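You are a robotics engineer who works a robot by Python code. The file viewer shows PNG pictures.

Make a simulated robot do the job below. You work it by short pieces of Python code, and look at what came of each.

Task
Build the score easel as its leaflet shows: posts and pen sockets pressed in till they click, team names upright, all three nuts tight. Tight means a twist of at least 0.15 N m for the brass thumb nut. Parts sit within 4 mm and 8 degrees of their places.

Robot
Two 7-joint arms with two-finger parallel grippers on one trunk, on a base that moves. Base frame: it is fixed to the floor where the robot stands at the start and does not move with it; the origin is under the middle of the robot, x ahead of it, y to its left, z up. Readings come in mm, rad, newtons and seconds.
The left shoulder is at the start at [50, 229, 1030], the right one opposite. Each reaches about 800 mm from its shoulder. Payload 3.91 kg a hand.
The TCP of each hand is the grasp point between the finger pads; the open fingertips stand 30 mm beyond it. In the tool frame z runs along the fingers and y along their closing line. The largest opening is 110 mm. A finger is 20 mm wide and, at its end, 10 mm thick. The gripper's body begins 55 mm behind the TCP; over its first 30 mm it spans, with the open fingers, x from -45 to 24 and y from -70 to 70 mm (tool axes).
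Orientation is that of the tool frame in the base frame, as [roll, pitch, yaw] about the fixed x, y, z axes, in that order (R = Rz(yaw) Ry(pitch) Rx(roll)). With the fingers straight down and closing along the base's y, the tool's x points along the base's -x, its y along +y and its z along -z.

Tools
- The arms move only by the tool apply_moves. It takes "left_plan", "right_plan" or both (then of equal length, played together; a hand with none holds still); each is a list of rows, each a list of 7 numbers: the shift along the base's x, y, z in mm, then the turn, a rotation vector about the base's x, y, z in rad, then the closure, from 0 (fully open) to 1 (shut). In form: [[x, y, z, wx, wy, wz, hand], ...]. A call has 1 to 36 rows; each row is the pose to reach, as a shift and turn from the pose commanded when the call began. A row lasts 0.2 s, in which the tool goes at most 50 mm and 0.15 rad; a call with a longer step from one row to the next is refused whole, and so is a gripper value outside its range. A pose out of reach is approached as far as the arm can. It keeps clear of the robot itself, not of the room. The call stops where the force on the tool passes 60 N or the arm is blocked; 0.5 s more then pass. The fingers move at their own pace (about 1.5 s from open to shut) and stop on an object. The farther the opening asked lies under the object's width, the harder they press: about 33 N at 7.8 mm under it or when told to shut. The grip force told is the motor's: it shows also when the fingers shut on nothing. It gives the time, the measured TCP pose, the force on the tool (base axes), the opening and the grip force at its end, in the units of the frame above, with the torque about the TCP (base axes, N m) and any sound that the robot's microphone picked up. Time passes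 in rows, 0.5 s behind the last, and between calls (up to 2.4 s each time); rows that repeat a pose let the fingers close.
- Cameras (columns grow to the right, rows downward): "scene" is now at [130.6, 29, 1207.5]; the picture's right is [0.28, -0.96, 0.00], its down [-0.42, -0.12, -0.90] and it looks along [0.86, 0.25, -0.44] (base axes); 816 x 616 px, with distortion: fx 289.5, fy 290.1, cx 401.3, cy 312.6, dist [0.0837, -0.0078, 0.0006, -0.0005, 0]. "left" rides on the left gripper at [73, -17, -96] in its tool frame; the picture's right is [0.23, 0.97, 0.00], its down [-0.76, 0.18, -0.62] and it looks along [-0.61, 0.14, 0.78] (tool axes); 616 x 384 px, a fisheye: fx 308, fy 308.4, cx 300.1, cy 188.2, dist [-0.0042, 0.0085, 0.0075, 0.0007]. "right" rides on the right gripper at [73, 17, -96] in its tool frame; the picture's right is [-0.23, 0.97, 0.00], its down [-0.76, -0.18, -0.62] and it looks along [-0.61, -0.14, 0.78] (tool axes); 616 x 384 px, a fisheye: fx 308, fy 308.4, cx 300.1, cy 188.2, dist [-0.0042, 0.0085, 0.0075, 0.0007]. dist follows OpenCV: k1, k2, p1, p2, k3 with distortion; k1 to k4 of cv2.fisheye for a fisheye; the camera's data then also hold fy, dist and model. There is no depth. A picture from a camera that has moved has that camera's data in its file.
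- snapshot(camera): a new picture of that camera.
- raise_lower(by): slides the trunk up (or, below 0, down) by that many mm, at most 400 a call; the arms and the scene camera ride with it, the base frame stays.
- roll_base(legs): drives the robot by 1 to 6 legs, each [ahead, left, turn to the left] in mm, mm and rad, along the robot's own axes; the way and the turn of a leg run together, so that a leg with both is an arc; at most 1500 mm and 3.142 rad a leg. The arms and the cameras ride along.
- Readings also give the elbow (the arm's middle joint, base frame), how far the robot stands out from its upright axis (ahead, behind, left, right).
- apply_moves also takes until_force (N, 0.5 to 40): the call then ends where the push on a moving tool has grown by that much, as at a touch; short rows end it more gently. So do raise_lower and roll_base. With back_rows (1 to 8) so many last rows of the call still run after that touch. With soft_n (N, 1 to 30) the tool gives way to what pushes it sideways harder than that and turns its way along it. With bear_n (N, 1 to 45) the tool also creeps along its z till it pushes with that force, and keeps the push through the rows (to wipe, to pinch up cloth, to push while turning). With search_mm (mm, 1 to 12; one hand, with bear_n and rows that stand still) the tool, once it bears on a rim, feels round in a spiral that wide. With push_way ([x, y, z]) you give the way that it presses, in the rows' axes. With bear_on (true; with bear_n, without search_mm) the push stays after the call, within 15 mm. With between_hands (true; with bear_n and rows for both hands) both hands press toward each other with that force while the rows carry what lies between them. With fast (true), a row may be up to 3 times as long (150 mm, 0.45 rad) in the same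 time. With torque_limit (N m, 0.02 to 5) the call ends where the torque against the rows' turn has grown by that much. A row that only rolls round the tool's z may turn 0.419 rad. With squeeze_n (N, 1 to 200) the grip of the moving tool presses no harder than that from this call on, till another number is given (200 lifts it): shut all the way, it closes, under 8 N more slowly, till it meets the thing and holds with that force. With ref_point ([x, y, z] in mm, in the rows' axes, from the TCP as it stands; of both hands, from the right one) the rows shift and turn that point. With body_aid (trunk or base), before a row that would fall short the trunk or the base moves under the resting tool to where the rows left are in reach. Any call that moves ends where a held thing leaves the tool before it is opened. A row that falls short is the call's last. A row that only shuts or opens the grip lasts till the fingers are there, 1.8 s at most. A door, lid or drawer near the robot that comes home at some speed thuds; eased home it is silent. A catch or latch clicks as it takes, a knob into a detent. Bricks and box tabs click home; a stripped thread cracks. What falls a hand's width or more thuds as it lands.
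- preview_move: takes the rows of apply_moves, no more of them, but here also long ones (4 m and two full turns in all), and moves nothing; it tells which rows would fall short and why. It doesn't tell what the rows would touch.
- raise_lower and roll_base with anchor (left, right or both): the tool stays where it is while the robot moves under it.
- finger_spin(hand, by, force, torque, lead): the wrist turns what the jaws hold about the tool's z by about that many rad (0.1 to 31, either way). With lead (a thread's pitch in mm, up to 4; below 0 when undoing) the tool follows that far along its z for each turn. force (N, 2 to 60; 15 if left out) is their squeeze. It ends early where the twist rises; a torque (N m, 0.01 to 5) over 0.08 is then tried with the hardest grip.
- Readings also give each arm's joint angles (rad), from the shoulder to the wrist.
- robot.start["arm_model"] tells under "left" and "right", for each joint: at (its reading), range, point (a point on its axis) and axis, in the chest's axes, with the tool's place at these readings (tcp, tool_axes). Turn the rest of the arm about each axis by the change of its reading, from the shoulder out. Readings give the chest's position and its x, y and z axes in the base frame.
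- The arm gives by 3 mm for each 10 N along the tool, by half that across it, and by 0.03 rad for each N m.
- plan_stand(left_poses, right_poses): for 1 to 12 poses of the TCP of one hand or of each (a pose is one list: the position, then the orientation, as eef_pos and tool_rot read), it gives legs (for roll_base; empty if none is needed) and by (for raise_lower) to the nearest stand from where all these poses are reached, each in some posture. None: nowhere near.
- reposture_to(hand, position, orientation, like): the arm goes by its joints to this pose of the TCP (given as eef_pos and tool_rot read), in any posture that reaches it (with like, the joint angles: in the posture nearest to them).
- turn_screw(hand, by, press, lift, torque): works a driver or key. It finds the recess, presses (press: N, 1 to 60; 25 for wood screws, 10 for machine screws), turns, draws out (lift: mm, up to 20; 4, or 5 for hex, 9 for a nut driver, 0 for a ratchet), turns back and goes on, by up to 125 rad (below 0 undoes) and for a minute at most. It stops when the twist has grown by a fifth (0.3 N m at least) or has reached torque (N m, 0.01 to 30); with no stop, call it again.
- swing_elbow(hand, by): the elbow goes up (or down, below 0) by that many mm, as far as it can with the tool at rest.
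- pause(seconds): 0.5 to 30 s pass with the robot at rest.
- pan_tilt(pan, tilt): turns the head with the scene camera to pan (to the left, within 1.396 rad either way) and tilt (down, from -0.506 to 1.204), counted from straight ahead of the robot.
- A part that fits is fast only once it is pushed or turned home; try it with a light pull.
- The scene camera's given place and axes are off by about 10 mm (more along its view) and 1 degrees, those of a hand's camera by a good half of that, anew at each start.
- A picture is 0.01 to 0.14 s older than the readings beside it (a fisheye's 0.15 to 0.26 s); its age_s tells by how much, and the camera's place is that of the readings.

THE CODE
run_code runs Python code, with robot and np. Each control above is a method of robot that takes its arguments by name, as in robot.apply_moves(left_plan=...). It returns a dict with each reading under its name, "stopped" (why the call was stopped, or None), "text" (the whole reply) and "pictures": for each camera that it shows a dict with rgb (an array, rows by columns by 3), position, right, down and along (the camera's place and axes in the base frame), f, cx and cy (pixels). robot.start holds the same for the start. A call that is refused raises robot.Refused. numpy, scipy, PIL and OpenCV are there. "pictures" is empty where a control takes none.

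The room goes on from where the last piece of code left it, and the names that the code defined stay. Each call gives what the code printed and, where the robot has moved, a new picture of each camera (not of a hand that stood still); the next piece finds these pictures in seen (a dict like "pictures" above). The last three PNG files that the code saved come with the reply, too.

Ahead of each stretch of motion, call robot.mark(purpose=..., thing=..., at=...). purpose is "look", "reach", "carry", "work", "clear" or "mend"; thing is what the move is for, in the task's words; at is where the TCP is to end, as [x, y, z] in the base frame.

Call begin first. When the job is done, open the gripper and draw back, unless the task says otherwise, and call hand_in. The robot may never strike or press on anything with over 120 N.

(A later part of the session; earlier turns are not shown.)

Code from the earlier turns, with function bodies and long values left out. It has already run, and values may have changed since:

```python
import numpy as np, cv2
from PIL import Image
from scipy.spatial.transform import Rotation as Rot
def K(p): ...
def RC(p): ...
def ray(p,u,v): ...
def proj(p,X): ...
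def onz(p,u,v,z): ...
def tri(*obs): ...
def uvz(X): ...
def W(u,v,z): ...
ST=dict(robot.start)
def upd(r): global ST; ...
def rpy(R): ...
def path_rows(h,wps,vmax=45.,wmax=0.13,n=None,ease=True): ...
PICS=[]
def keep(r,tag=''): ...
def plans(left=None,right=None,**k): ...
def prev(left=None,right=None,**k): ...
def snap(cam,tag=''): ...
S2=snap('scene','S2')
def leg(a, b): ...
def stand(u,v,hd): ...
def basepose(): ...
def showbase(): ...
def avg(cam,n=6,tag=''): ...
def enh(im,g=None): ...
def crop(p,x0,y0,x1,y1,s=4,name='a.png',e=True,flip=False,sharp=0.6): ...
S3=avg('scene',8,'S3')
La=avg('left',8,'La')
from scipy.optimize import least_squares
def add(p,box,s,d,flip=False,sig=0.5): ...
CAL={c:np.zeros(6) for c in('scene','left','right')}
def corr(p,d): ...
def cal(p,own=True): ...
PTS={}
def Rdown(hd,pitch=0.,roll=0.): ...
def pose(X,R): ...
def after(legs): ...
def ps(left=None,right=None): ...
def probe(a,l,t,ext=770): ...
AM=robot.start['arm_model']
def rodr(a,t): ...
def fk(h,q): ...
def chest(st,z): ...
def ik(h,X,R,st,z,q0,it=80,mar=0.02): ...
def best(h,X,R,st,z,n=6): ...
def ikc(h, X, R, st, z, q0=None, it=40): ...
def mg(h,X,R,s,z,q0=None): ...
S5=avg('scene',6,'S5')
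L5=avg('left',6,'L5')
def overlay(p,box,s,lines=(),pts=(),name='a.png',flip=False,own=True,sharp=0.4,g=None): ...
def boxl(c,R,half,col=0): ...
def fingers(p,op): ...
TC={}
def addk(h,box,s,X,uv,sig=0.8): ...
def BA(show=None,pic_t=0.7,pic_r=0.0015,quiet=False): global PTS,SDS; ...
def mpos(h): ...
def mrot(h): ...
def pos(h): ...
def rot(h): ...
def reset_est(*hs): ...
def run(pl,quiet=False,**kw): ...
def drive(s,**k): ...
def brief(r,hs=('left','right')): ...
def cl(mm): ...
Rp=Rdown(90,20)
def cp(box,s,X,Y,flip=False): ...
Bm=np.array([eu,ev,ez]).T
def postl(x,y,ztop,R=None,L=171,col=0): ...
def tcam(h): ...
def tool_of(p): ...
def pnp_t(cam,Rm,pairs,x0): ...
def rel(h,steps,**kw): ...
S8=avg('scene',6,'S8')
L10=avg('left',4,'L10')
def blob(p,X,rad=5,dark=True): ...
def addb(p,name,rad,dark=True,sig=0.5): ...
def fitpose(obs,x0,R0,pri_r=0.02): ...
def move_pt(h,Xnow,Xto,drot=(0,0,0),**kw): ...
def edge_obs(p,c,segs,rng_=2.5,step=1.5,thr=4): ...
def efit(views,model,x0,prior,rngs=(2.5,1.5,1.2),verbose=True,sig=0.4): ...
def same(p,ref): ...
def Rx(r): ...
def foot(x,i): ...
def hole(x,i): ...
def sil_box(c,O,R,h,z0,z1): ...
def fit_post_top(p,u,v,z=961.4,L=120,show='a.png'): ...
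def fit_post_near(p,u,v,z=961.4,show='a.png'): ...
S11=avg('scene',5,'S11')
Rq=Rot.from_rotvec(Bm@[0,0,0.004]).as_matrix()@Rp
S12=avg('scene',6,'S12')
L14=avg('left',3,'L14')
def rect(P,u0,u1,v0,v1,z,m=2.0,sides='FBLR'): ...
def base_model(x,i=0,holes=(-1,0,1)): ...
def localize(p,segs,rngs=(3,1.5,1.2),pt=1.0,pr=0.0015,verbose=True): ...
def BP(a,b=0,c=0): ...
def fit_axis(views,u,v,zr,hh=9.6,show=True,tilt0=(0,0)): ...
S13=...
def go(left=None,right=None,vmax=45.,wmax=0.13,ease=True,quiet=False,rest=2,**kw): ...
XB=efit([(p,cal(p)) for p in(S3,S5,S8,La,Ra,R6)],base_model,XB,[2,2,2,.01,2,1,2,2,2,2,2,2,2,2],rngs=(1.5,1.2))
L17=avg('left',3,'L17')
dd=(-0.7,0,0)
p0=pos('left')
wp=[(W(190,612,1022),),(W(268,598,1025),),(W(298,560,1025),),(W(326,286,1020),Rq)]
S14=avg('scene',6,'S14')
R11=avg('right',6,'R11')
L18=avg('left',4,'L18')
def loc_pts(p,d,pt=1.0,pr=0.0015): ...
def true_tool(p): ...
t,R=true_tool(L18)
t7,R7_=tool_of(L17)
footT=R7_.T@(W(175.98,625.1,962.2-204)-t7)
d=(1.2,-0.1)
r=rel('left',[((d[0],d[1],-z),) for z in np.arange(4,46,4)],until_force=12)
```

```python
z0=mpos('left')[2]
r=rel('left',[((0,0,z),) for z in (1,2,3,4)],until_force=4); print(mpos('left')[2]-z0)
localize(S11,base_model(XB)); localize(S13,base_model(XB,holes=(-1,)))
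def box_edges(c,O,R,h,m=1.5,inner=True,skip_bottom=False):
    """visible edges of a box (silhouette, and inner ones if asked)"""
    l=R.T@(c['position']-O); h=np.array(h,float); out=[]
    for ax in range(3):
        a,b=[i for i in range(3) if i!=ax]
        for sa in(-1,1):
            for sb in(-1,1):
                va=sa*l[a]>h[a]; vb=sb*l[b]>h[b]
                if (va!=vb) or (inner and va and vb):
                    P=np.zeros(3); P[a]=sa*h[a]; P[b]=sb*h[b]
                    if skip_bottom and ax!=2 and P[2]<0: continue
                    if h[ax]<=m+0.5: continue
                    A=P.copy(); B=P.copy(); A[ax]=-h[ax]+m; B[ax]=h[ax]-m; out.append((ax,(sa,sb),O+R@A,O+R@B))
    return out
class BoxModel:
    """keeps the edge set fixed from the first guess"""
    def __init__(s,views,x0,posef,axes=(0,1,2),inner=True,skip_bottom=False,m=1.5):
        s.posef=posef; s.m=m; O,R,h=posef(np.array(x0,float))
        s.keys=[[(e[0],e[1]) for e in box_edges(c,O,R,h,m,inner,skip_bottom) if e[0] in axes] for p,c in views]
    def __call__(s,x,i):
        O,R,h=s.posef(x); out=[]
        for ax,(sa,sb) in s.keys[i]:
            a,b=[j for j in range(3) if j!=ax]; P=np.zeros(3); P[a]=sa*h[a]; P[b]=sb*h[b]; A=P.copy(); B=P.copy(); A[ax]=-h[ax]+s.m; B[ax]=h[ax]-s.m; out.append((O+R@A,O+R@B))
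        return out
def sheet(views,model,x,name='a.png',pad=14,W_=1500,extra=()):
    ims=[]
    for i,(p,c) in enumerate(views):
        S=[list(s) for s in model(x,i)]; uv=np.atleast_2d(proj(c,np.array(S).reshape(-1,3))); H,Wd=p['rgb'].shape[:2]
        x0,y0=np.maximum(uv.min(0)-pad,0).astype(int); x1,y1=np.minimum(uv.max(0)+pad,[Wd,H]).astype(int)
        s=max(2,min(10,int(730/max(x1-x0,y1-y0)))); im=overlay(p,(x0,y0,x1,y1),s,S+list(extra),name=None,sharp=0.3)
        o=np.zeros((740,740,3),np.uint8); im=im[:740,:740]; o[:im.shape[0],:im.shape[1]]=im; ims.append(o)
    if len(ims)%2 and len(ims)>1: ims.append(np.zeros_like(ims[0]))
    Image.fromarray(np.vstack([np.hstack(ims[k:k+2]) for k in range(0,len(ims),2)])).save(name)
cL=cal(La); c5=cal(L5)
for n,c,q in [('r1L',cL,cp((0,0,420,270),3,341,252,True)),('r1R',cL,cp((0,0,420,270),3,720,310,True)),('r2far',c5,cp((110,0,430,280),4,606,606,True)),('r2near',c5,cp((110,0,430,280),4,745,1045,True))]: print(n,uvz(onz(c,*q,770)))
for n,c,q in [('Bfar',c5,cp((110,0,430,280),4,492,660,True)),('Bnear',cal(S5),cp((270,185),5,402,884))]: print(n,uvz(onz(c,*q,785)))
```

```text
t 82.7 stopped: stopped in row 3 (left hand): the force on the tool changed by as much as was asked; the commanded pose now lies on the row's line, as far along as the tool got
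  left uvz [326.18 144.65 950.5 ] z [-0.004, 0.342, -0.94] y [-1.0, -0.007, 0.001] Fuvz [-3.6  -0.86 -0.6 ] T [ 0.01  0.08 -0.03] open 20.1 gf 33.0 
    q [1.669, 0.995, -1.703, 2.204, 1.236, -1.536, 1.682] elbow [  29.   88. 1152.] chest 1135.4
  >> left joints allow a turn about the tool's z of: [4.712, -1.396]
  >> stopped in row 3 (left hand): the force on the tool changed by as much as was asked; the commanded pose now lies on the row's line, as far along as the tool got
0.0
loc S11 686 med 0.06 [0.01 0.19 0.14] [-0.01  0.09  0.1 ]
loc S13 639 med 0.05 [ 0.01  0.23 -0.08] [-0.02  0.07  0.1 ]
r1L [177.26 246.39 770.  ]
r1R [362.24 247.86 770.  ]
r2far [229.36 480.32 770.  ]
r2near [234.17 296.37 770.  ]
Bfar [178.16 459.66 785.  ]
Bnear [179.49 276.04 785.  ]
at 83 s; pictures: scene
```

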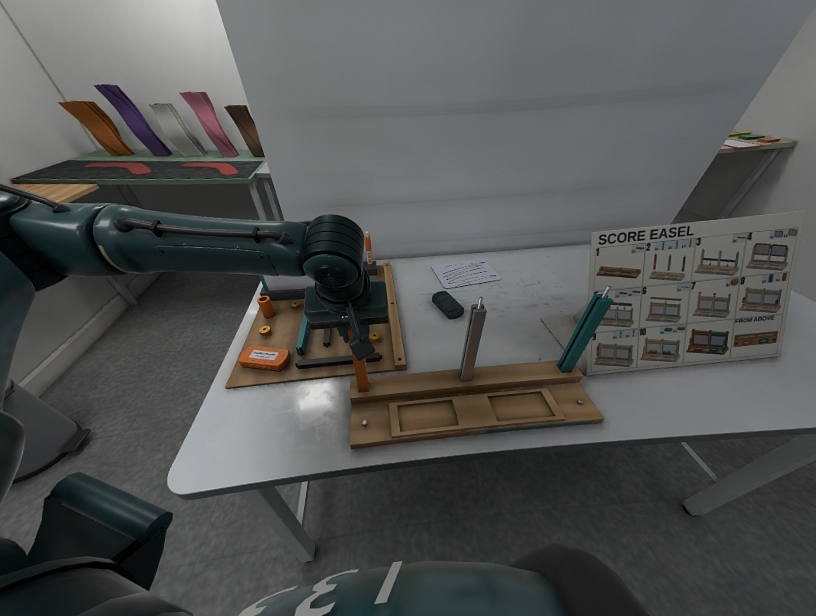

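```python
ZT=754.5
def lying(x): # u,v,ztop,yaw,halfL,halfW,height
    return W(x[0],x[1],x[2]-x[6]/2),Rx([0,0,x[3]]),[x[4],x[5],x[6]/2]
def fit_lying(pics,x0,prior=(3,3,2,.03,2,1.5,2),name='a.png',**k):
    V=[(p,cal(p)) for p in pics]; M=BoxModel(V,x0,lying,**k); x=efit(V,M,x0,prior); sheet(V,M,x,name); return x
XR1=fit_lying([La,S13,S3,S5],[269.7,247.1,770,0.008,92.5,7,15],name='a.png')
XR2=fit_lying([L5,S13,S3,S5],[231.8,388.3,770,np.pi/2+0.026,92.5,7,15],name='b.png')
XTB=fit_lying([L5,S13,S3,S2],[178.8,368,785,np.pi/2+0.007,92.5,7,30],name='c.png')
```

```text
efit n [264, 255, 328, 189] med|e| 0.12 x [269.347, 241.944, 769.144, 0.002, 92.455, 7.726, 13.113] sd [0.144, 0.122, 0.151, 0.001, 0.149, 0.04, 0.097]
efit n [221, 139, 154, 124] med|e| 0.18 x [232.216, 388.893, 769.84, 1.606, 92.077, 7.797, 13.279] sd [0.046, 0.187, 0.106, 0.001, 0.182, 0.048, 0.199]
efit n [229, 176, 220, 140] med|e| 0.14 x [177.821, 367.585, 783.935, 1.57, 92.329, 6.735, 27.394] sd [0.044, 0.17, 0.069, 0.001, 0.169, 0.038, 0.129]
at 83 s; pictures: a.png, b.png, c.png
```

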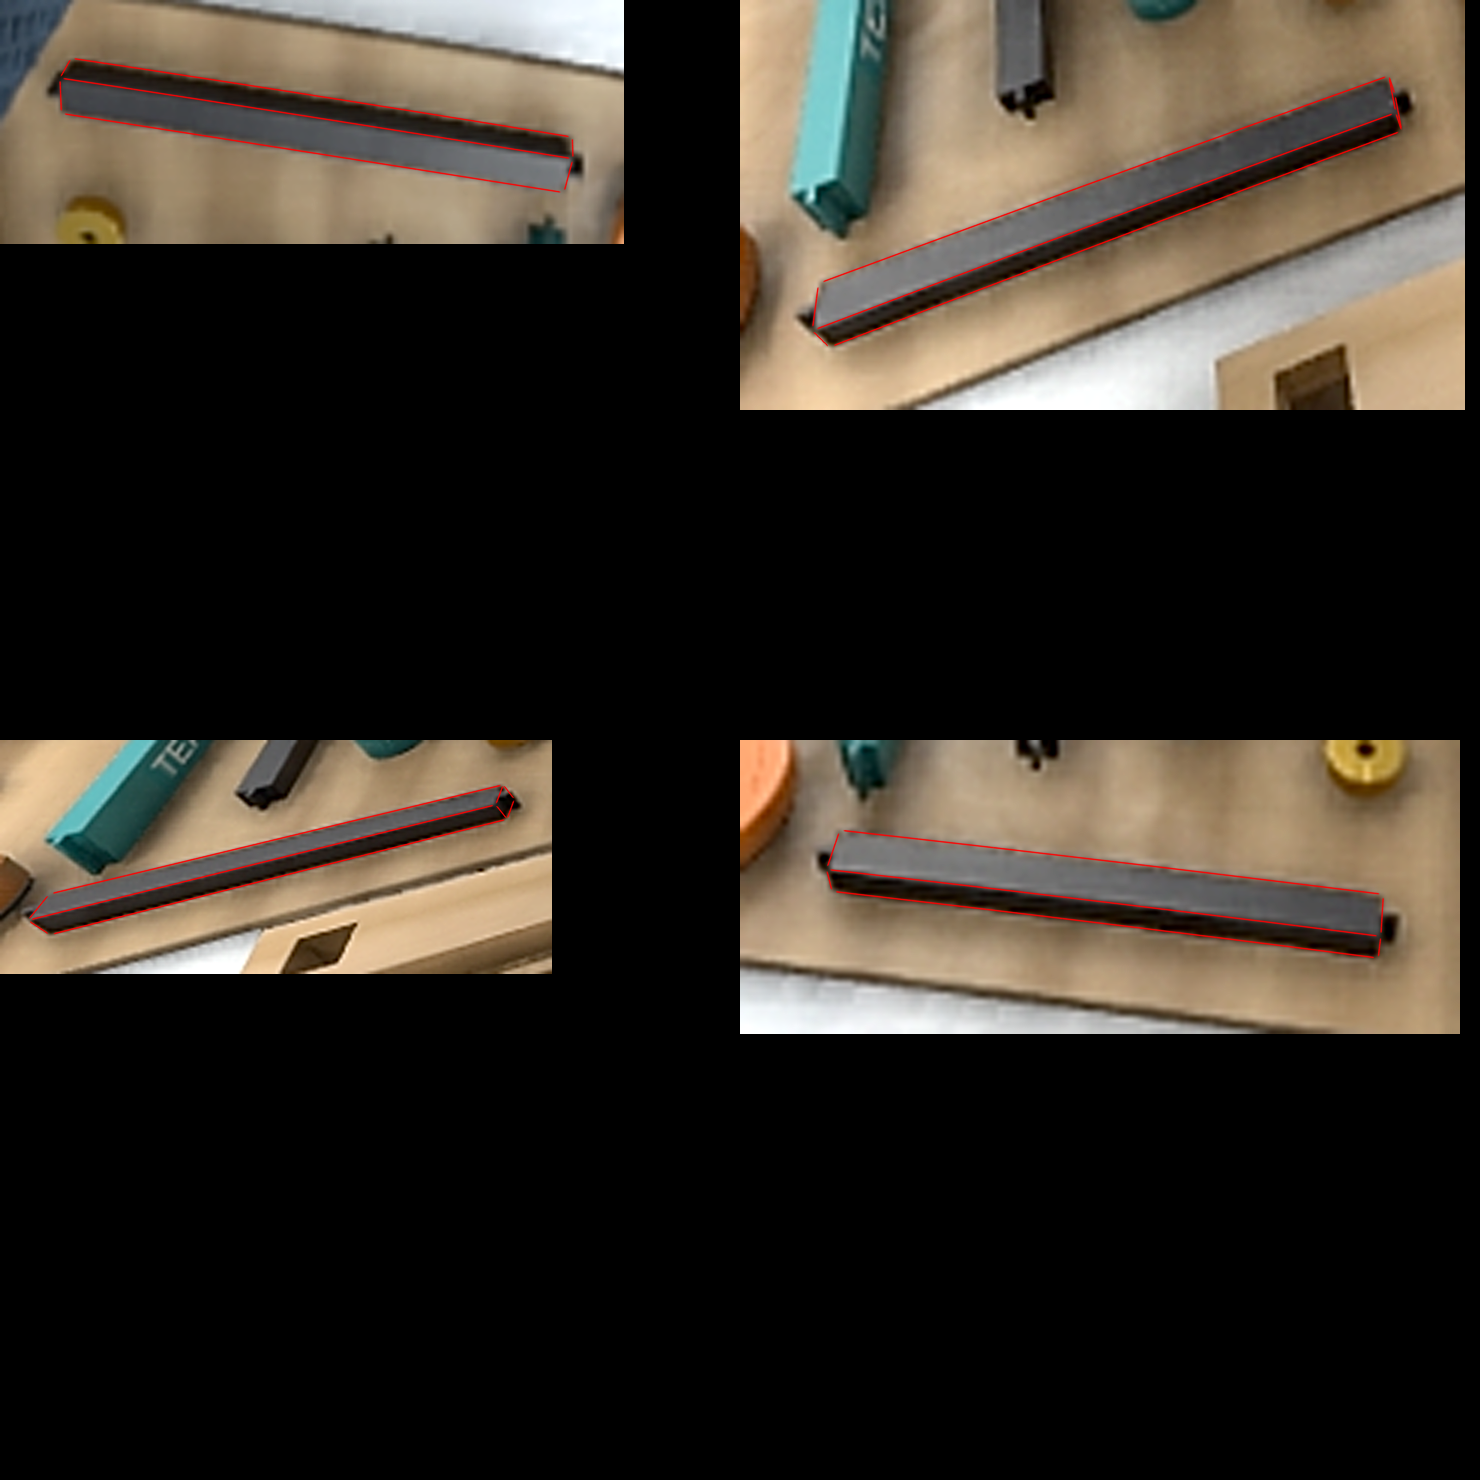

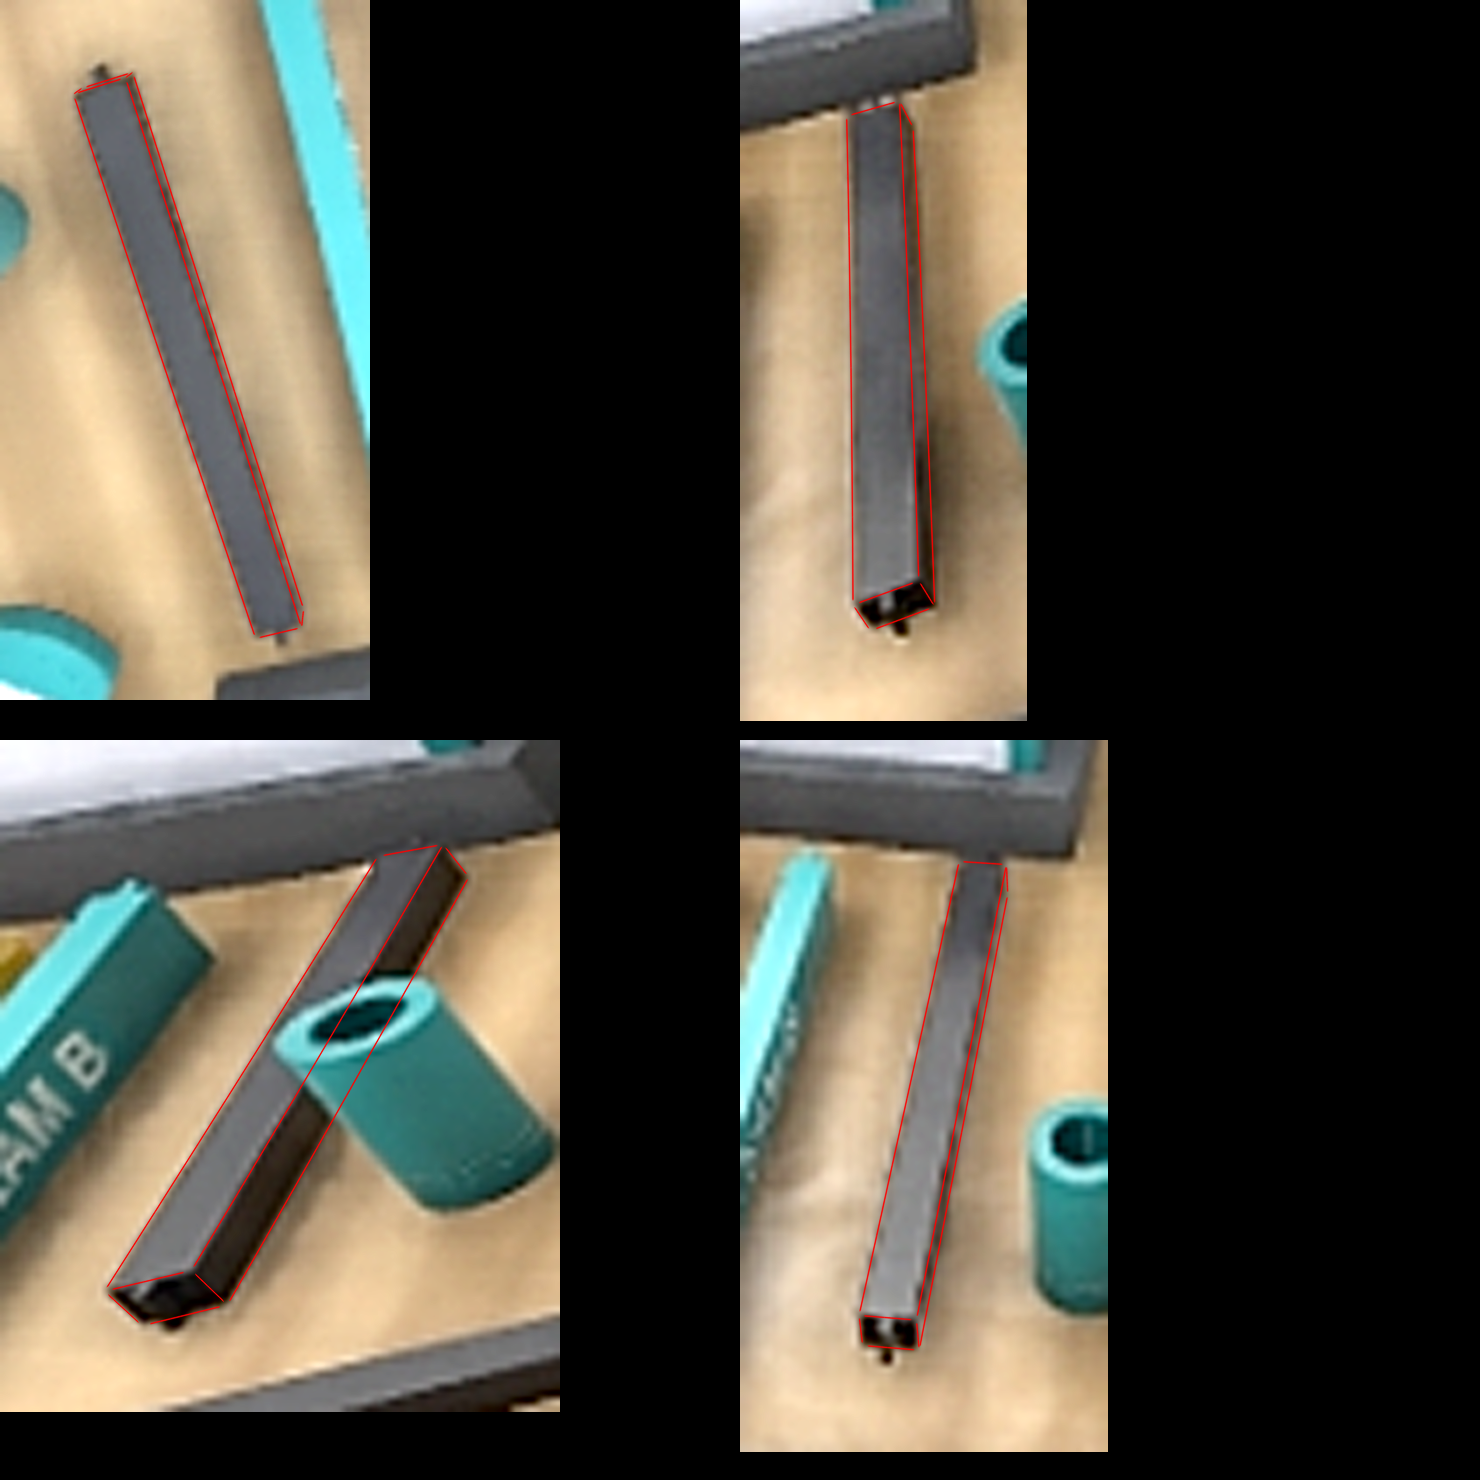

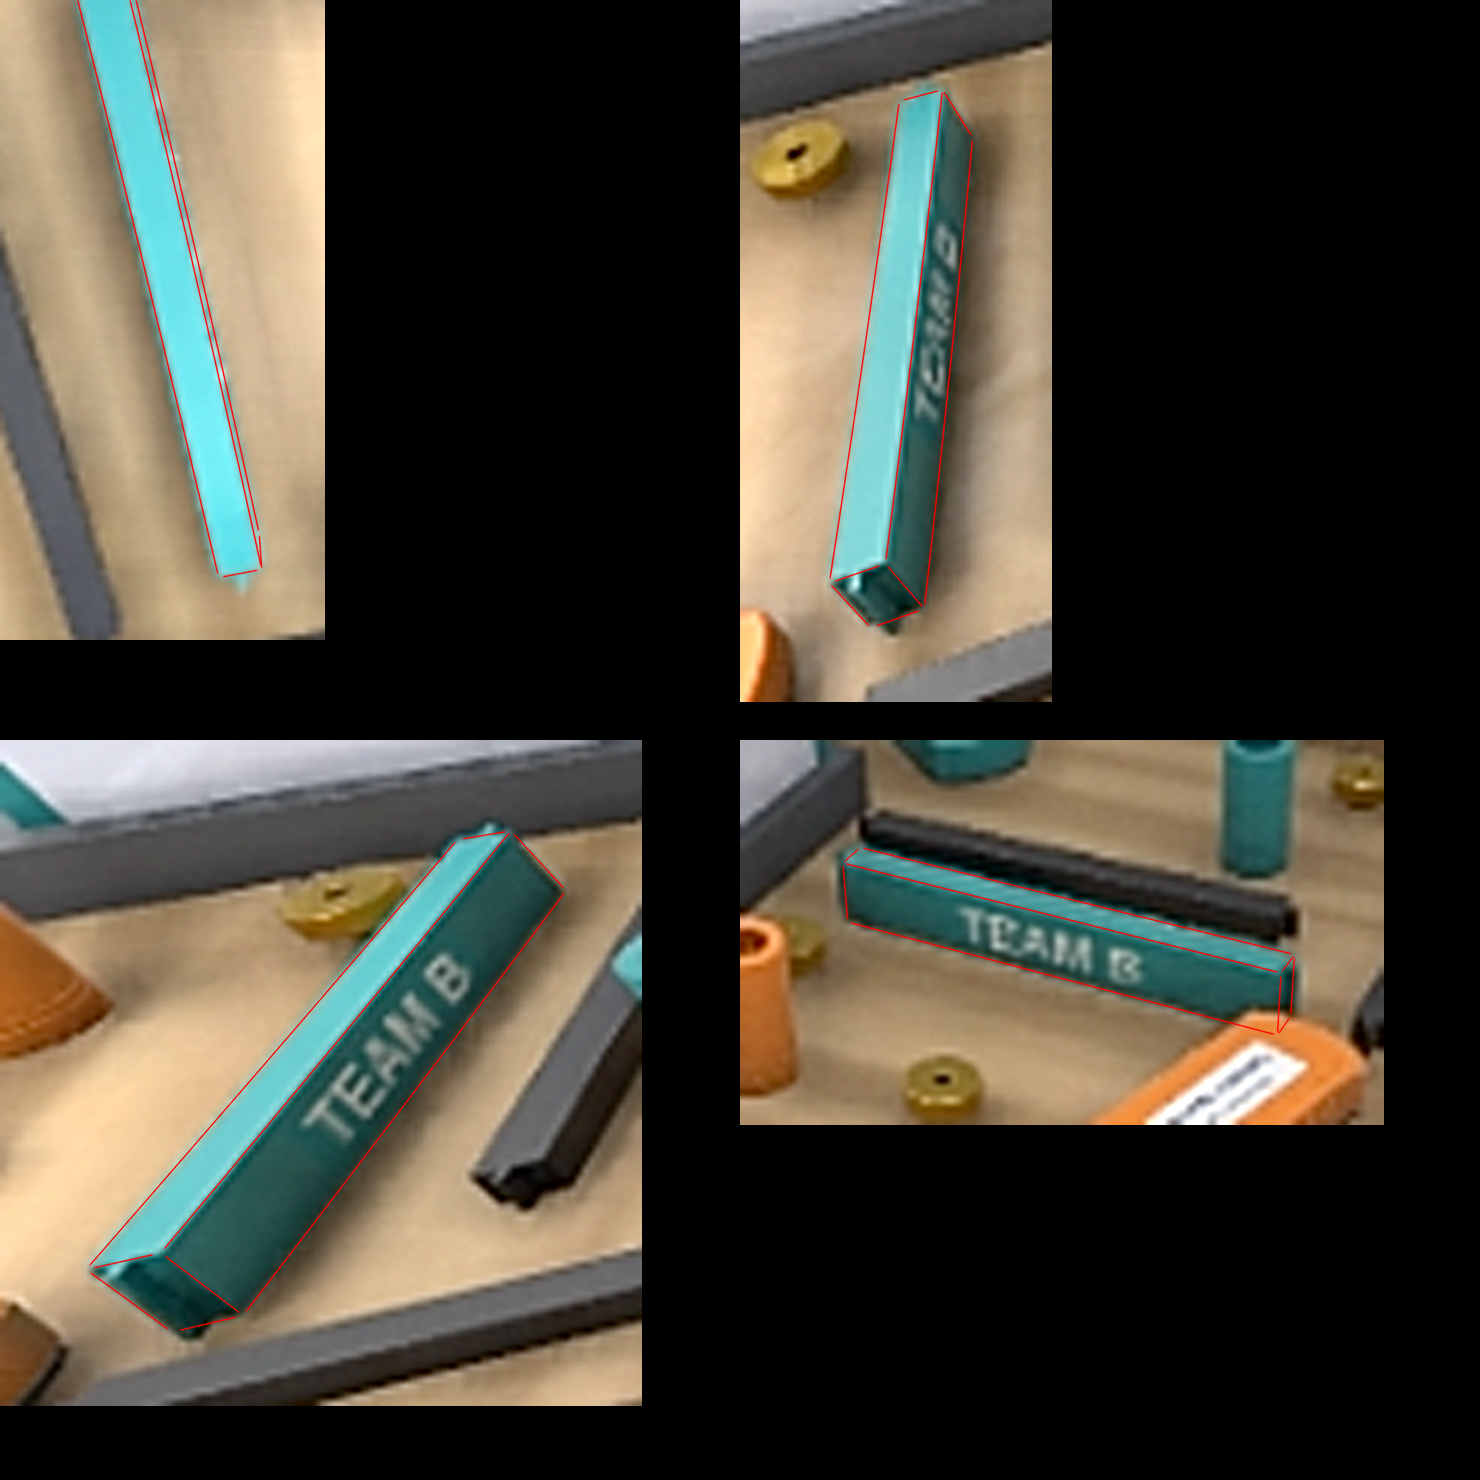

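```python
def circ(O,R,r,n=24): return [O+R@np.array([r*np.cos(a),r*np.sin(a),0]) for a in np.linspace(0,2*np.pi,n+1)]
def hand_lines(t,R,h='left'):
    out=boxl(t+R@[-10.5,0,-70],R,[34.5,62,15],0)
    c=TC[h]; Rc=RC(c); out+=boxl(t+R@(c['position']-Rc[:,2]*16),R@Rc,[17,17,17],1)
    out+=[(circ(t+R@[0,0,-135],R,42),2),(circ(t+R@[0,0,-190],R,50),3)]
    return out
t,R=tool_of(L14); overlay(S12,(380,200,580,430),4,hand_lines(t,R),name='a.png',g=0.6)
t,R=tool_of(L10); overlay(S8,(400,90,600,320),4,hand_lines(t,R),name='b.png',g=0.6)
t,R=tool_of(PICS[1]); overlay(PICS[0],(430,50,680,400),3,hand_lines(t,R,'right'),name='c.png',g=0.6)
```

```text
at 83 s; pictures: a.png, b.png, c.png
```

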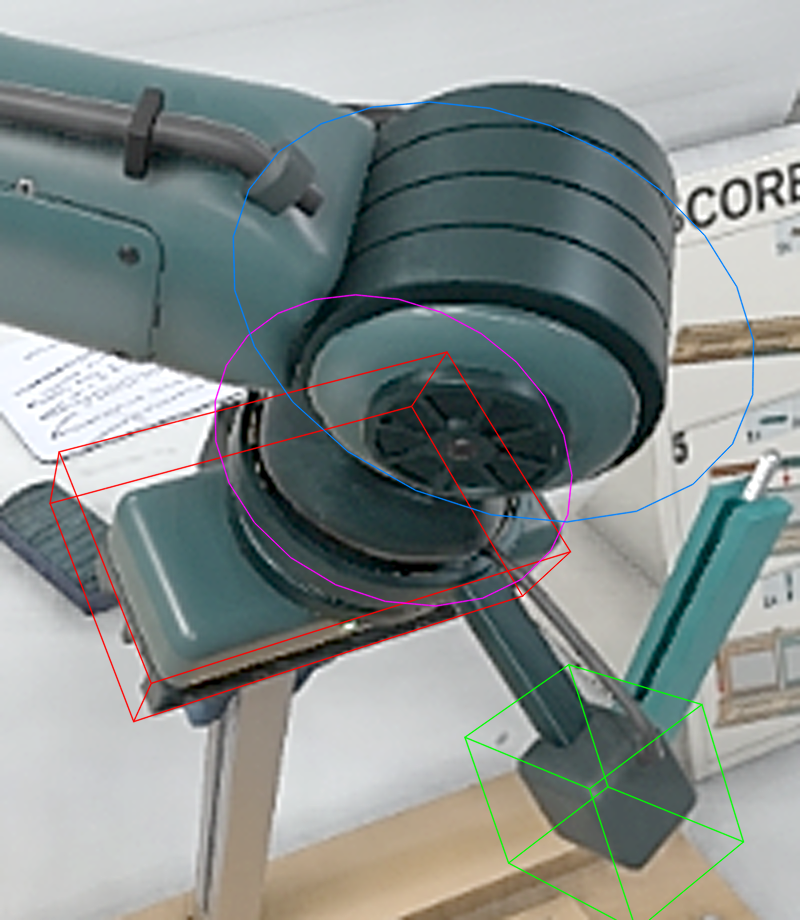

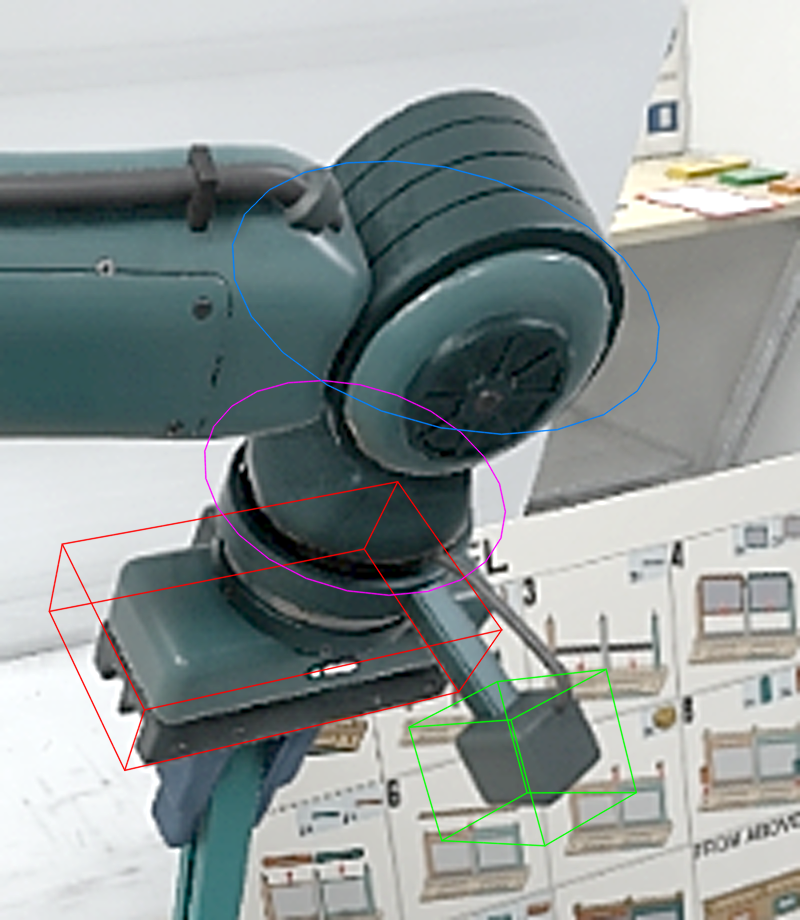

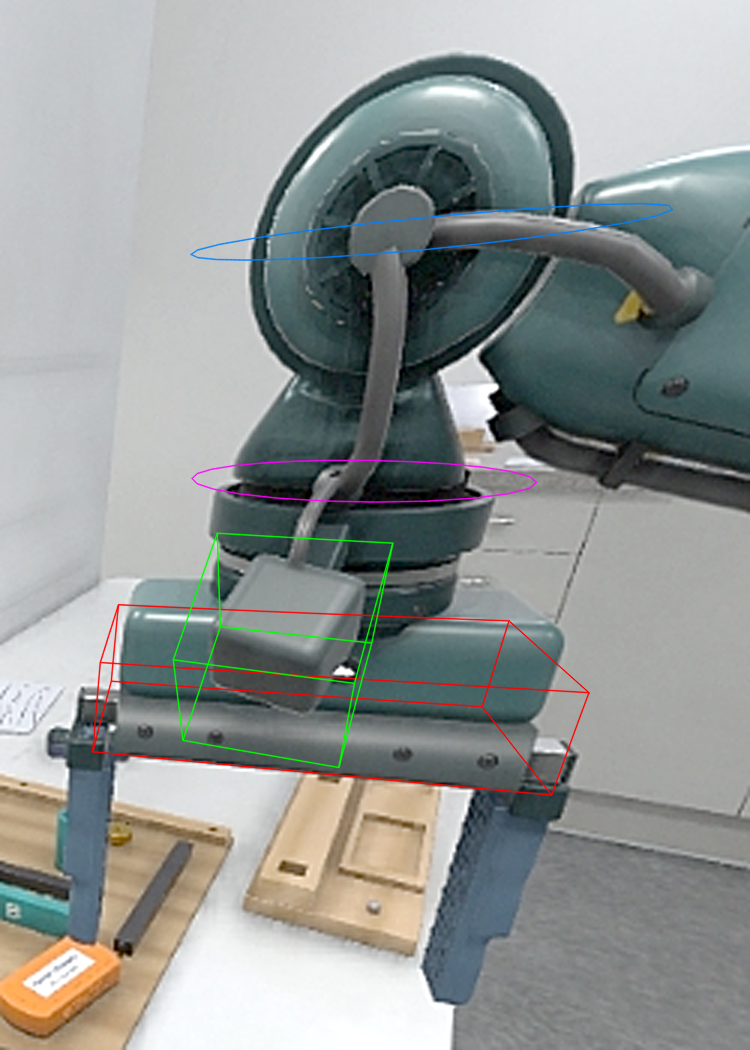

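```python
def segdist(A,B,C,D):
    t=np.linspace(0,1,25)[:,None]; P=A+t*(B-A); d=D-C; s=np.clip((P-C)@d/(d@d+1e-9),0,1)[:,None]; return np.linalg.norm(P-(C+s*d),axis=1).min()
OBST={'postL':(BP(-208),BP(-208,0,200),13),'postM':(BP(0),BP(0,0,200),13),'postR':(BP(208),BP(208,0,200),13),
      'boards':(W(62,510,890),W(232,510,890),10),'boards2':(W(62,553,890),W(232,553,890),10),'leaf':(W(803,147,755),W(800,293,1014),5),'leaftop':(W(800,293,1014),W(1213,300,1012),5)}
def sim(h,wps,st=None,z=None,q=None,start=None,verbose=True,skip=()):
    st=st or basepose(); z=z or ST['chest position'][2]; q=np.array(ST[h+'_joint angles'] if q is None else q)
    p0,R0=start or (pos(h),rot(h)); worst={}; lo,hi=np.array(AM[h]['range']).T; mm=(9,0); emax=0
    for w in wps:
        w=list(w)+[None]; p1=np.array(w[0]); R1=w[1] if w[1] is not None else R0; rv=Rot.from_matrix(R1@R0.T).as_rotvec()
        n=int(max(np.linalg.norm(p1-p0)/25,np.linalg.norm(rv)/0.1))+1
        for a in np.arange(1,n+1)/n:
            p=p0+a*(p1-p0); R=Rot.from_rotvec(a*rv).as_matrix()@R0; q,e,P=ik(h,p,R,st,z,q,it=20); emax=max(emax,e)
            cm=p+R@[81.5,-19 if h=='left' else 19,-107]
            links={'upper':(P[1],P[3],62),'fore':(P[3],P[5],45),'wrist':(P[5],p-R[:,2]*110,44),'body':(p+R@[-10,-35,-80],p+R@[-10,35,-80],40),'cam':(cm,cm+1e-3,19)}
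            for ln,(A,B,rr) in links.items():
                for on,(C,D,ro) in OBST.items():
                    if on in skip: continue
                    dd=segdist(A,B,C,D)-rr-ro
                    if dd<worst.get(ln,(1e9,))[0]: worst[ln]=(round(dd),on,uvz(p).round().tolist())
            m=np.minimum(q-lo,hi-q)
            if m.min()<mm[0]: mm=(round(m.min(),2),int(m.argmin())+1)
        p0,R0=p1,R1
        if verbose: print('  at',uvz(p1).round(),'q',q.round(2),'elbow',uvz(P[3]).round(),'err %.3f'%e)
    print('  margin',mm,'maxerr %.3f'%emax,{k:v for k,v in worst.items() if v[0]<60}); return q
R0d=Rdown(0.23)
for s,z in [((352,-190,64),1250),((420,-200,64),1250),((420,-215,70),1283),((420,-200,64),1200)]:
    print(s,z); o=ikc('left',W(289,242,1050),R0d,stand(*s),z); 
    sim('left',[(W(289,242,788),),(W(289,260,1060),),(W(658,200,1060),),(W(658,144,1050),),(W(658,144,822),),(W(658,144,1060),),(W(450,144,1060),),(W(450,144,822),)],stand(*s),z,o[2],(W(289,242,1050),R0d))
```

```text
(352, -190, 64) 1250
  at [289. 242. 788.] q [ 1.27  0.84 -2.12  1.79  1.11 -0.89  0.06] elbow [  61.  237. 1174.] err 0.000
  at [ 289.  260. 1060.] q [ 1.85  1.1  -1.89  2.14  1.64 -1.44 -0.1 ] elbow [  -5.  210. 1287.] err 0.000
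  at [ 658.  200. 1060.] q [ 1.69 -0.15 -1.76  1.05  1.77 -1.45  0.06] elbow [ 359.  198. 1281.] err 0.000
  at [ 658.  144. 1050.] q [ 1.69 -0.17 -1.76  1.21  1.76 -1.42  0.24] elbow [ 365.  194. 1283.] err 0.000
  at [658. 144. 822.] q [ 1.24 -0.32 -2.03  0.81  1.57 -1.1   0.09] elbow [ 389.  148. 1147.] err 0.000
  at [ 658.  144. 1060.] q [ 1.71 -0.17 -1.75  1.21  1.77 -1.43  0.24] elbow [ 364.  193. 1288.] err 0.000
  at [ 450.  144. 1060.] q [ 1.81  0.47 -1.82  2.1   1.69 -1.35  0.47] elbow [ 180.  259. 1313.] err 0.000
  at [450. 144. 822.] q [ 1.36  0.32 -2.14  1.78  1.19 -1.02  0.52] elbow [ 222.  252. 1176.] err 0.000
  margin (np.float64(0.08), 2) maxerr 0.000 {'fore': (18, 'postM', [658.0, 144.0, 822.0]), 'wrist': (27, 'postM', [450.0, 144.0, 822.0]), 'body': (17, 'postL', [289.0, 242.0, 788.0]), 'cam': (14, 'postL', [450.0, 144.0, 870.0])}
(420, -200, 64) 1250
  at [289. 242. 788.] q [ 1.25  1.03 -2.13  1.82  1.1  -0.84 -0.1 ] elbow [  75.  203. 1185.] err 0.000
  at [ 289.  260. 1060.] q [ 1.83  1.34 -1.86  2.17  1.6  -1.51 -0.29] elbow [   8.  155. 1268.] err 0.000
  at [ 658.  200. 1060.] q [ 1.7   0.1  -1.75  1.4   1.73 -1.44  0.16] elbow [ 361.  227. 1287.] err 0.000
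  at [ 658.  144. 1050.] q [ 1.7   0.06 -1.75  1.54  1.71 -1.4   0.34] elbow [ 372.  222. 1287.] err 0.000
  at [658. 144. 822.] q [ 1.29 -0.06 -2.02  1.22  1.44 -1.08  0.27] elbow [ 399.  193. 1157.] err 0.000
  at [ 658.  144. 1060.] q [ 1.72  0.06 -1.74  1.54  1.73 -1.42  0.34] elbow [ 371.  222. 1293.] err 0.000
  at [ 450.  144. 1060.] q [ 1.8   0.72 -1.81  2.28  1.65 -1.39  0.42] elbow [ 171.  245. 1302.] err 0.000
  at [450. 144. 822.] q [ 1.31  0.56 -2.12  1.95  1.05 -1.05  0.48] elbow [ 215.  245. 1171.] err 0.000
  margin (np.float64(0.24), 4) maxerr 0.000 {'fore': (24, 'postM', [658.0, 144.0, 822.0]), 'wrist': (27, 'postM', [450.0, 144.0, 822.0]), 'body': (17, 'postL', [289.0, 242.0, 788.0]), 'cam': (14, 'postL', [450.0, 144.0, 870.0])}
(420, -215, 70) 1283
  at [289. 242. 788.] q [ 1.15  0.84 -2.04  1.59  1.18 -0.83 -0.24] elbow [  84.  171. 1186.] err 0.000
  at [ 289.  260. 1060.] q [ 1.7   1.13 -1.84  2.02  1.56 -1.41 -0.33] elbow [  16.  143. 1297.] err 0.000
  at [ 658.  200. 1060.] q [ 1.6  -0.05 -1.73  1.21  1.66 -1.43  0.03] elbow [ 360.  188. 1289.] err 0.000
  at [ 658.  144. 1050.] q [ 1.6  -0.06 -1.74  1.38  1.63 -1.41  0.21] elbow [ 364.  186. 1288.] err 0.000
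  at [658. 144. 822.] q [ 1.16 -0.22 -2.    0.92  1.42 -1.08  0.05] elbow [ 394.  136. 1157.] err 0.000
  at [ 658.  144. 1060.] q [ 1.62 -0.06 -1.73  1.38  1.65 -1.42  0.21] elbow [ 364.  187. 1294.] err 0.000
  at [ 450.  144. 1060.] q [ 1.69  0.6  -1.81  2.14  1.56 -1.37  0.31] elbow [ 164.  214. 1309.] err 0.000
  at [450. 144. 822.] q [ 1.23  0.44 -2.08  1.74  1.09 -1.02  0.31] elbow [ 205.  202. 1177.] err 0.000
  margin (np.float64(0.18), 2) maxerr 0.000 {'fore': (22, 'postM', [658.0, 144.0, 822.0]), 'wrist': (27, 'postM', [450.0, 144.0, 822.0]), 'body': (17, 'postL', [289.0, 242.0, 788.0]), 'cam': (14, 'postL', [450.0, 144.0, 870.0])}
(420, -200, 64) 1200
  at [289. 242. 788.] q [ 1.48  1.09 -2.26  1.95  1.17 -0.89 -0.09] elbow [  63.  202. 1173.] err 0.000
  at [ 289.  260. 1060.] q [ 2.09  1.32 -1.97  2.16  1.73 -1.59 -0.3 ] elbow [   8.  153. 1240.] err 0.000
  at [ 658.  200. 1060.] q [ 1.87  0.09 -1.82  1.38  1.91 -1.42  0.12] elbow [ 360.  216. 1288.] err 0.000
  at [ 658.  144. 1050.] q [ 1.89  0.05 -1.81  1.53  1.91 -1.37  0.29] elbow [ 369.  210. 1293.] err 0.000
  at [658. 144. 822.] q [ 1.49 -0.07 -2.11  1.34  1.61 -1.03  0.31] elbow [ 406.  203. 1165.] err 0.000
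  at [ 658.  144. 1060.] q [ 1.91  0.05 -1.8   1.52  1.92 -1.39  0.29] elbow [ 368.  209. 1298.] err 0.000
  at [ 450.  144. 1060.] q [ 2.04  0.7  -1.87  2.26  1.86 -1.36  0.36] elbow [ 167.  229. 1307.] err 0.000
  at [450. 144. 822.] q [ 1.53  0.54 -2.22  2.06  1.18 -1.01  0.54] elbow [ 225.  255. 1178.] err 0.000
  margin (np.float64(0.24), 4) maxerr 0.000 {'fore': (28, 'postM', [658.0, 144.0, 822.0]), 'wrist': (27, 'postM', [450.0, 144.0, 822.0]), 'body': (17, 'postL', [289.0, 242.0, 788.0]), 'cam': (14, 'postL', [450.0, 144.0, 870.0])}
at 83 s; pictures: none, as the robot has not moved
```

```python
def swivel(h,q,dz_target,st,z):
    # raise the elbow by dz with the tool at rest
    q=np.array(q,float); c,Rc=chest(st,z); p,R,P,axs=fk(h,q); X=Rc@p+c; Rw=Rc@R; z0=P[3][2]
    for _ in range(100):
        p,R,P,axs=fk(h,q)
        if P[3][2]-z0>=dz_target: break
        J=np.r_[np.cross(axs,p-P).T/300,axs.T]; n=np.linalg.svd(J)[2][-1]
        if fk(h,q+0.01*n)[2][3][2]<P[3][2]: n=-n
        q,_,_=ik(h,X,Rw,st,z,q+0.04*n,it=10)
    return q
sA=(356,-190,64)
p0=pos('left'); up=p0-100*Rp[:,2]
q1=sim('left',[(up,),(W(300,110,1075),Rdown(45,10)),(W(260,100,1075),R0d)],skip=('postL',))
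for z in (1200,1240):
  for dz in (0,80):
    print('z',z,'dz',dz); st=stand(*sA); c,Rc=chest(st,z); p,R,_,_=fk('left',q1); q=swivel('left',q1,dz,st,z)
    sim('left',[(W(270,242,1000),),(W(289,242,788),),(W(280,250,1060),),(W(658,200,1060),),(W(658,144,1050),),(W(658,144,822),),(W(658,144,1060),),(W(450,144,1060),),(W(450,144,822),)],st,z,q,(Rc@p+c,Rc@R),verbose=False)
```

```text
at [ 326.  110. 1044.] q [ 1.86  0.96 -1.55  2.26  1.51 -1.72  1.73] elbow [  30.   84. 1191.] err 0.000
  at [ 300.  110. 1075.] q [ 1.87  1.12 -1.45  2.16  1.78 -1.69  0.74] elbow [ -12.   60. 1183.] err 0.000
  at [ 260.  100. 1075.] q [ 1.85  1.17 -1.42  2.13  1.89 -1.85 -0.1 ] elbow [ -23.   52. 1177.] err 0.000
  margin (np.float64(0.16), 6) maxerr 0.000 {}
z 1200 dz 0
  margin (np.float64(0.18), 2) maxerr 0.000 {'upper': (57, 'postL', [658.0, 144.0, 822.0]), 'fore': (5, 'postM', [658.0, 144.0, 822.0]), 'wrist': (27, 'postM', [450.0, 144.0, 822.0]), 'body': (17, 'postL', [289.0, 242.0, 788.0]), 'cam': (14, 'postL', [450.0, 144.0, 870.0])}
z 1200 dz 80
  margin (np.float64(0.05), 2) maxerr 0.000 {'fore': (28, 'postM', [658.0, 144.0, 822.0]), 'wrist': (27, 'postM', [450.0, 144.0, 822.0]), 'body': (17, 'postL', [289.0, 242.0, 788.0]), 'cam': (14, 'postL', [450.0, 144.0, 870.0])}
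z 1240 dz 0
  margin (np.float64(0.14), 2) maxerr 0.000 {'fore': (10, 'postM', [658.0, 144.0, 822.0]), 'wrist': (27, 'postM', [450.0, 144.0, 822.0]), 'body': (17, 'postL', [289.0, 242.0, 788.0]), 'cam': (14, 'postL', [450.0, 144.0, 870.0])}
z 1240 dz 80
  margin (np.float64(0.03), 2) maxerr 0.000 {'fore': (29, 'postM', [450.0, 144.0, 822.0]), 'wrist': (27, 'postM', [450.0, 144.0, 822.0]), 'body': (17, 'postL', [289.0, 242.0, 788.0]), 'cam': (14, 'postL', [450.0, 144.0, 870.0])}
at 83 s; pictures: none, as the robot has not moved
```

```python
MASK=np.zeros((384,616),np.uint8)
for poly in ([(93,260),(300,238),(520,197),(616,300),(616,384),(0,384),(60,330)],[(105,260),(140,187),(170,150),(186,147),(199,177),(168,260)],[(412,97),(428,92),(447,117),(467,120),(525,192),(550,200),(550,225),(460,212),(414,132)]):
    cv2.fillPoly(MASK,[np.array(poly,np.int32)],1)
yy,xx=np.mgrid[:384,:616]; MASK[np.hypot(xx-300,yy-188)>325]=1; MASK[:3]=1; MASK[:,:3]=1; MASK[:,-3:]=1
MASK=cv2.dilate(MASK,np.ones((9,9),np.uint8))
def cam_at(h,t,R):
    c=dict(tcam(h)); Rc=R@RC(c); c['position']=t+R@c['position']; c['right'],c['down'],c['along']=Rc.T; return c
def vis(c,X):
    uv=np.round(proj(c,X)).astype(int); ok=(uv[:,0]>=0)&(uv[:,0]<616)&(uv[:,1]>=0)&(uv[:,1]<384); v=np.zeros(len(X),bool); v[ok]=MASK[uv[ok,1],uv[ok,0]]==0; return v
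Xt=np.array([BP(a,0,z) for a in np.linspace(-218,218,12) for z in(165,190,215)])
Xlow=np.array([BP(a,0,z) for a in np.linspace(-218,218,8) for z in(0,60,120)])
res=[]
for flip in(0,1):
  for hd in range(90,165,8):
    for pit in range(0,125,8):
      for roll in (-15,0,15):
        R=Rdown(hd,pit,roll)@(np.diag([-1,-1,1.]) if flip else np.eye(3))
        for t in ([740,-40,1040],[740,-40,1100],[780,-60,1080],[700,-70,1060]):
            t=W(*t); c=cam_at('right',t,R)
            if min(np.mean(vis(c,Xt+Bm@[s,0,0])) for s in(0,55))==1: res.append((round(vis(c,Xlow).mean(),2),flip,hd,pit,roll,uvz(t).round().tolist(),uvz(c['position']).round().tolist()))
for f in(0,1):
    rr=sorted([x for x in res if x[1]==f],key=lambda x:-x[0]); print(len(rr)); [print(x) for x in rr[:8]]
```

```text
156
(np.float64(0.92), 0, 138, 40, 0, [740.0, -40.0, 1100.0], [812.0, -128.0, 1129.0])
(np.float64(0.92), 0, 146, 40, 0, [740.0, -40.0, 1100.0], [824.0, -117.0, 1129.0])
(np.float64(0.92), 0, 154, 40, -15, [780.0, -60.0, 1080.0], [859.0, -144.0, 1103.0])
(np.float64(0.88), 0, 138, 48, 0, [780.0, -60.0, 1080.0], [855.0, -150.0, 1093.0])
(np.float64(0.88), 0, 138, 48, 15, [740.0, -40.0, 1100.0], [832.0, -112.0, 1114.0])
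(np.float64(0.88), 0, 146, 48, 0, [780.0, -60.0, 1080.0], [866.0, -139.0, 1093.0])
(np.float64(0.88), 0, 154, 32, -15, [740.0, -40.0, 1100.0], [815.0, -122.0, 1138.0])
(np.float64(0.88), 0, 154, 40, 0, [740.0, -40.0, 1100.0], [834.0, -105.0, 1129.0])
87
(np.float64(1.0), 1, 90, 56, 15, [740.0, -40.0, 1100.0], [781.0, -74.0, 1205.0])
(np.float64(1.0), 1, 98, 56, 0, [740.0, -40.0, 1100.0], [763.0, -78.0, 1209.0])
(np.float64(1.0), 1, 98, 56, 15, [740.0, -40.0, 1100.0], [785.0, -68.0, 1205.0])
(np.float64(1.0), 1, 98, 64, 15, [740.0, -40.0, 1100.0], [787.0, -82.0, 1199.0])
(np.float64(1.0), 1, 98, 64, 15, [780.0, -60.0, 1080.0], [827.0, -102.0, 1179.0])
(np.float64(1.0), 1, 106, 56, 0, [740.0, -40.0, 1100.0], [768.0, -74.0, 1209.0])
(np.float64(1.0), 1, 106, 64, 0, [780.0, -60.0, 1080.0], [812.0, -108.0, 1183.0])
(np.float64(1.0), 1, 106, 64, 15, [780.0, -60.0, 1080.0], [833.0, -95.0, 1179.0])
at 83 s; pictures: none, as the robot has not moved
```

```python
sC=(410,-195,64); ZC=1200
b=basepose(); sh=np.array([*(np.array(b[:2])-stand(*sC)[:2]),ST['chest position'][2]-ZC])
Robs=Rdown(142,40); Pobs=W(740,-40,1100)
print(mg('right',Pobs,Robs,sC,ZC,np.array(ST['right_joint angles'])))
p0=pos('left'); lw=[(p0-100*Rp[:,2],Rp),(W(290,108,1070),Rdown(50,10)),(W(262,242,1135)+sh,R0d)]
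rw=[(Pobs+sh,Robs)]
prev(left=lw,right=rw); sim('right',rw)
```

```text
-0.49/7
right hand would fall short: row 11, 12, 13, 14, 15, 16 (row 11: joint 6, 7 at its end (1 is at the shoulder); short by 7.0 mm and 0.052 rad; another posture of the arm reaches the last pose; with body_aid the robot looks for a place from which the rows are in reach)
  at [ 682. -179. 1035.] q [ 0.66  0.74  0.11  2.49 -1.21  1.99 -2.98] elbow [ 838. -341.  968.] err 0.247
  margin (np.float64(0.02), 7) maxerr 0.247 {}
at 83 s; pictures: scene
```

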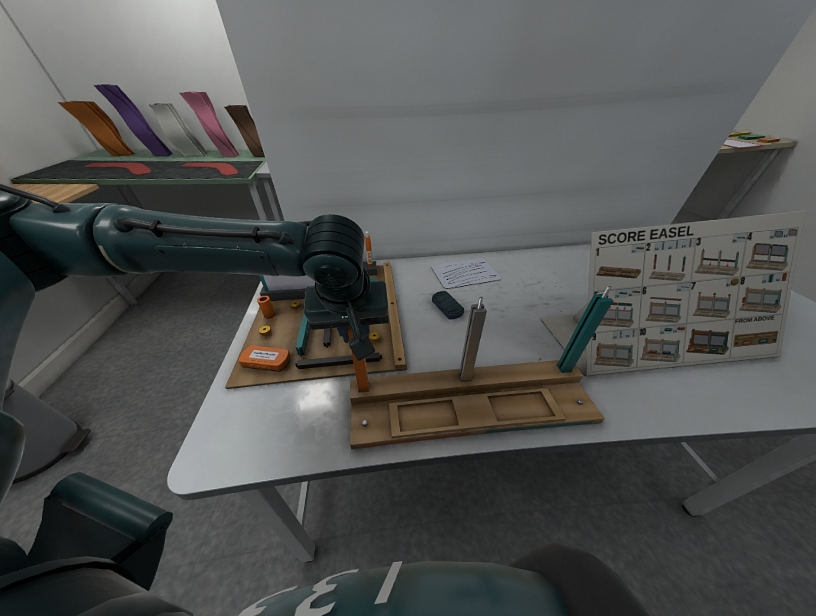

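```python
FL=np.diag([-1,-1,1.]); lo,hi=np.array(AM['right']['range']).T
def direct(h,t,R,n=10):
    q=np.array(ST[h+'_joint angles']); p0,R0=pos(h),rot(h); rv=Rot.from_matrix(R@R0.T).as_rotvec()
    for a in np.arange(1,n+1)/n:
        q,e,P=ik(h,p0+a*(t-p0),Rot.from_rotvec(a*rv).as_matrix()@R0,basepose(),ST['chest position'][2],q,it=12)
        if e>0.01: return None
    return q,P
res=[]
for flip in(0,1):
  for hd in range(98,150,8):
    for pit in range(32,100,12):
      for roll in (-15,0,15):
        R=Rdown(hd,pit,roll)@(FL if flip else np.eye(3))
        for t in ([760,-10,1020],[760,-10,1070],[810,0,1040],[810,0,1100],[850,20,1060]):
            t=W(*t); c=cam_at('right',t,R)
            if min(np.mean(vis(c,Xt+Bm@[s,0,0])) for s in(0,55))==1 and vis(c,Xlow).mean()>0.6:
                o=direct('right',t+sh,R)
                if o is not None: res.append((round(float(np.min(np.minimum(o[0]-lo,hi-o[0]))),2),round(float(vis(c,Xlow).mean()),2),flip,hd,pit,roll,uvz(t).round().tolist(),uvz(c['position']).round().tolist(),uvz(o[1][3]-sh).round().tolist()))
print(len(res))
for f in(0,1):
    for x in sorted([x for x in res if x[2]==f],key=lambda x:x[7][2]-100*x[0])[:10]: print(x)
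```

```text
70
(0.02, 0.83, 1, 106, 80, 0, [760.0, -10.0, 1020.0], [799.0, -84.0, 1103.0], [843.0, -475.0, 1142.0])
(0.19, 0.88, 1, 122, 92, 15, [850.0, 20.0, 1060.0], [932.0, -34.0, 1125.0], [924.0, -369.0, 1190.0])
(0.19, 0.88, 1, 138, 92, 0, [850.0, 20.0, 1060.0], [933.0, -32.0, 1125.0], [926.0, -366.0, 1192.0])
(0.13, 0.67, 1, 146, 92, -15, [850.0, 20.0, 1060.0], [927.0, -41.0, 1125.0], [915.0, -389.0, 1181.0])
(0.09, 0.79, 1, 106, 80, 15, [810.0, -0.0, 1040.0], [870.0, -60.0, 1122.0], [861.0, -453.0, 1125.0])
(0.12, 0.62, 1, 130, 92, 0, [850.0, 20.0, 1060.0], [925.0, -43.0, 1125.0], [913.0, -392.0, 1180.0])
(0.08, 0.75, 1, 98, 80, 15, [810.0, -0.0, 1040.0], [861.0, -67.0, 1122.0], [840.0, -467.0, 1108.0])
(0.22, 1.0, 1, 106, 68, 15, [810.0, -0.0, 1040.0], [865.0, -42.0, 1136.0], [868.0, -447.0, 1135.0])
(0.09, 0.83, 1, 122, 80, 0, [810.0, -0.0, 1040.0], [868.0, -60.0, 1123.0], [862.0, -451.0, 1125.0])
(0.21, 1.0, 1, 114, 68, 15, [810.0, -0.0, 1040.0], [870.0, -34.0, 1136.0], [885.0, -431.0, 1149.0])
at 83 s; pictures: none, as the robot has not moved
```

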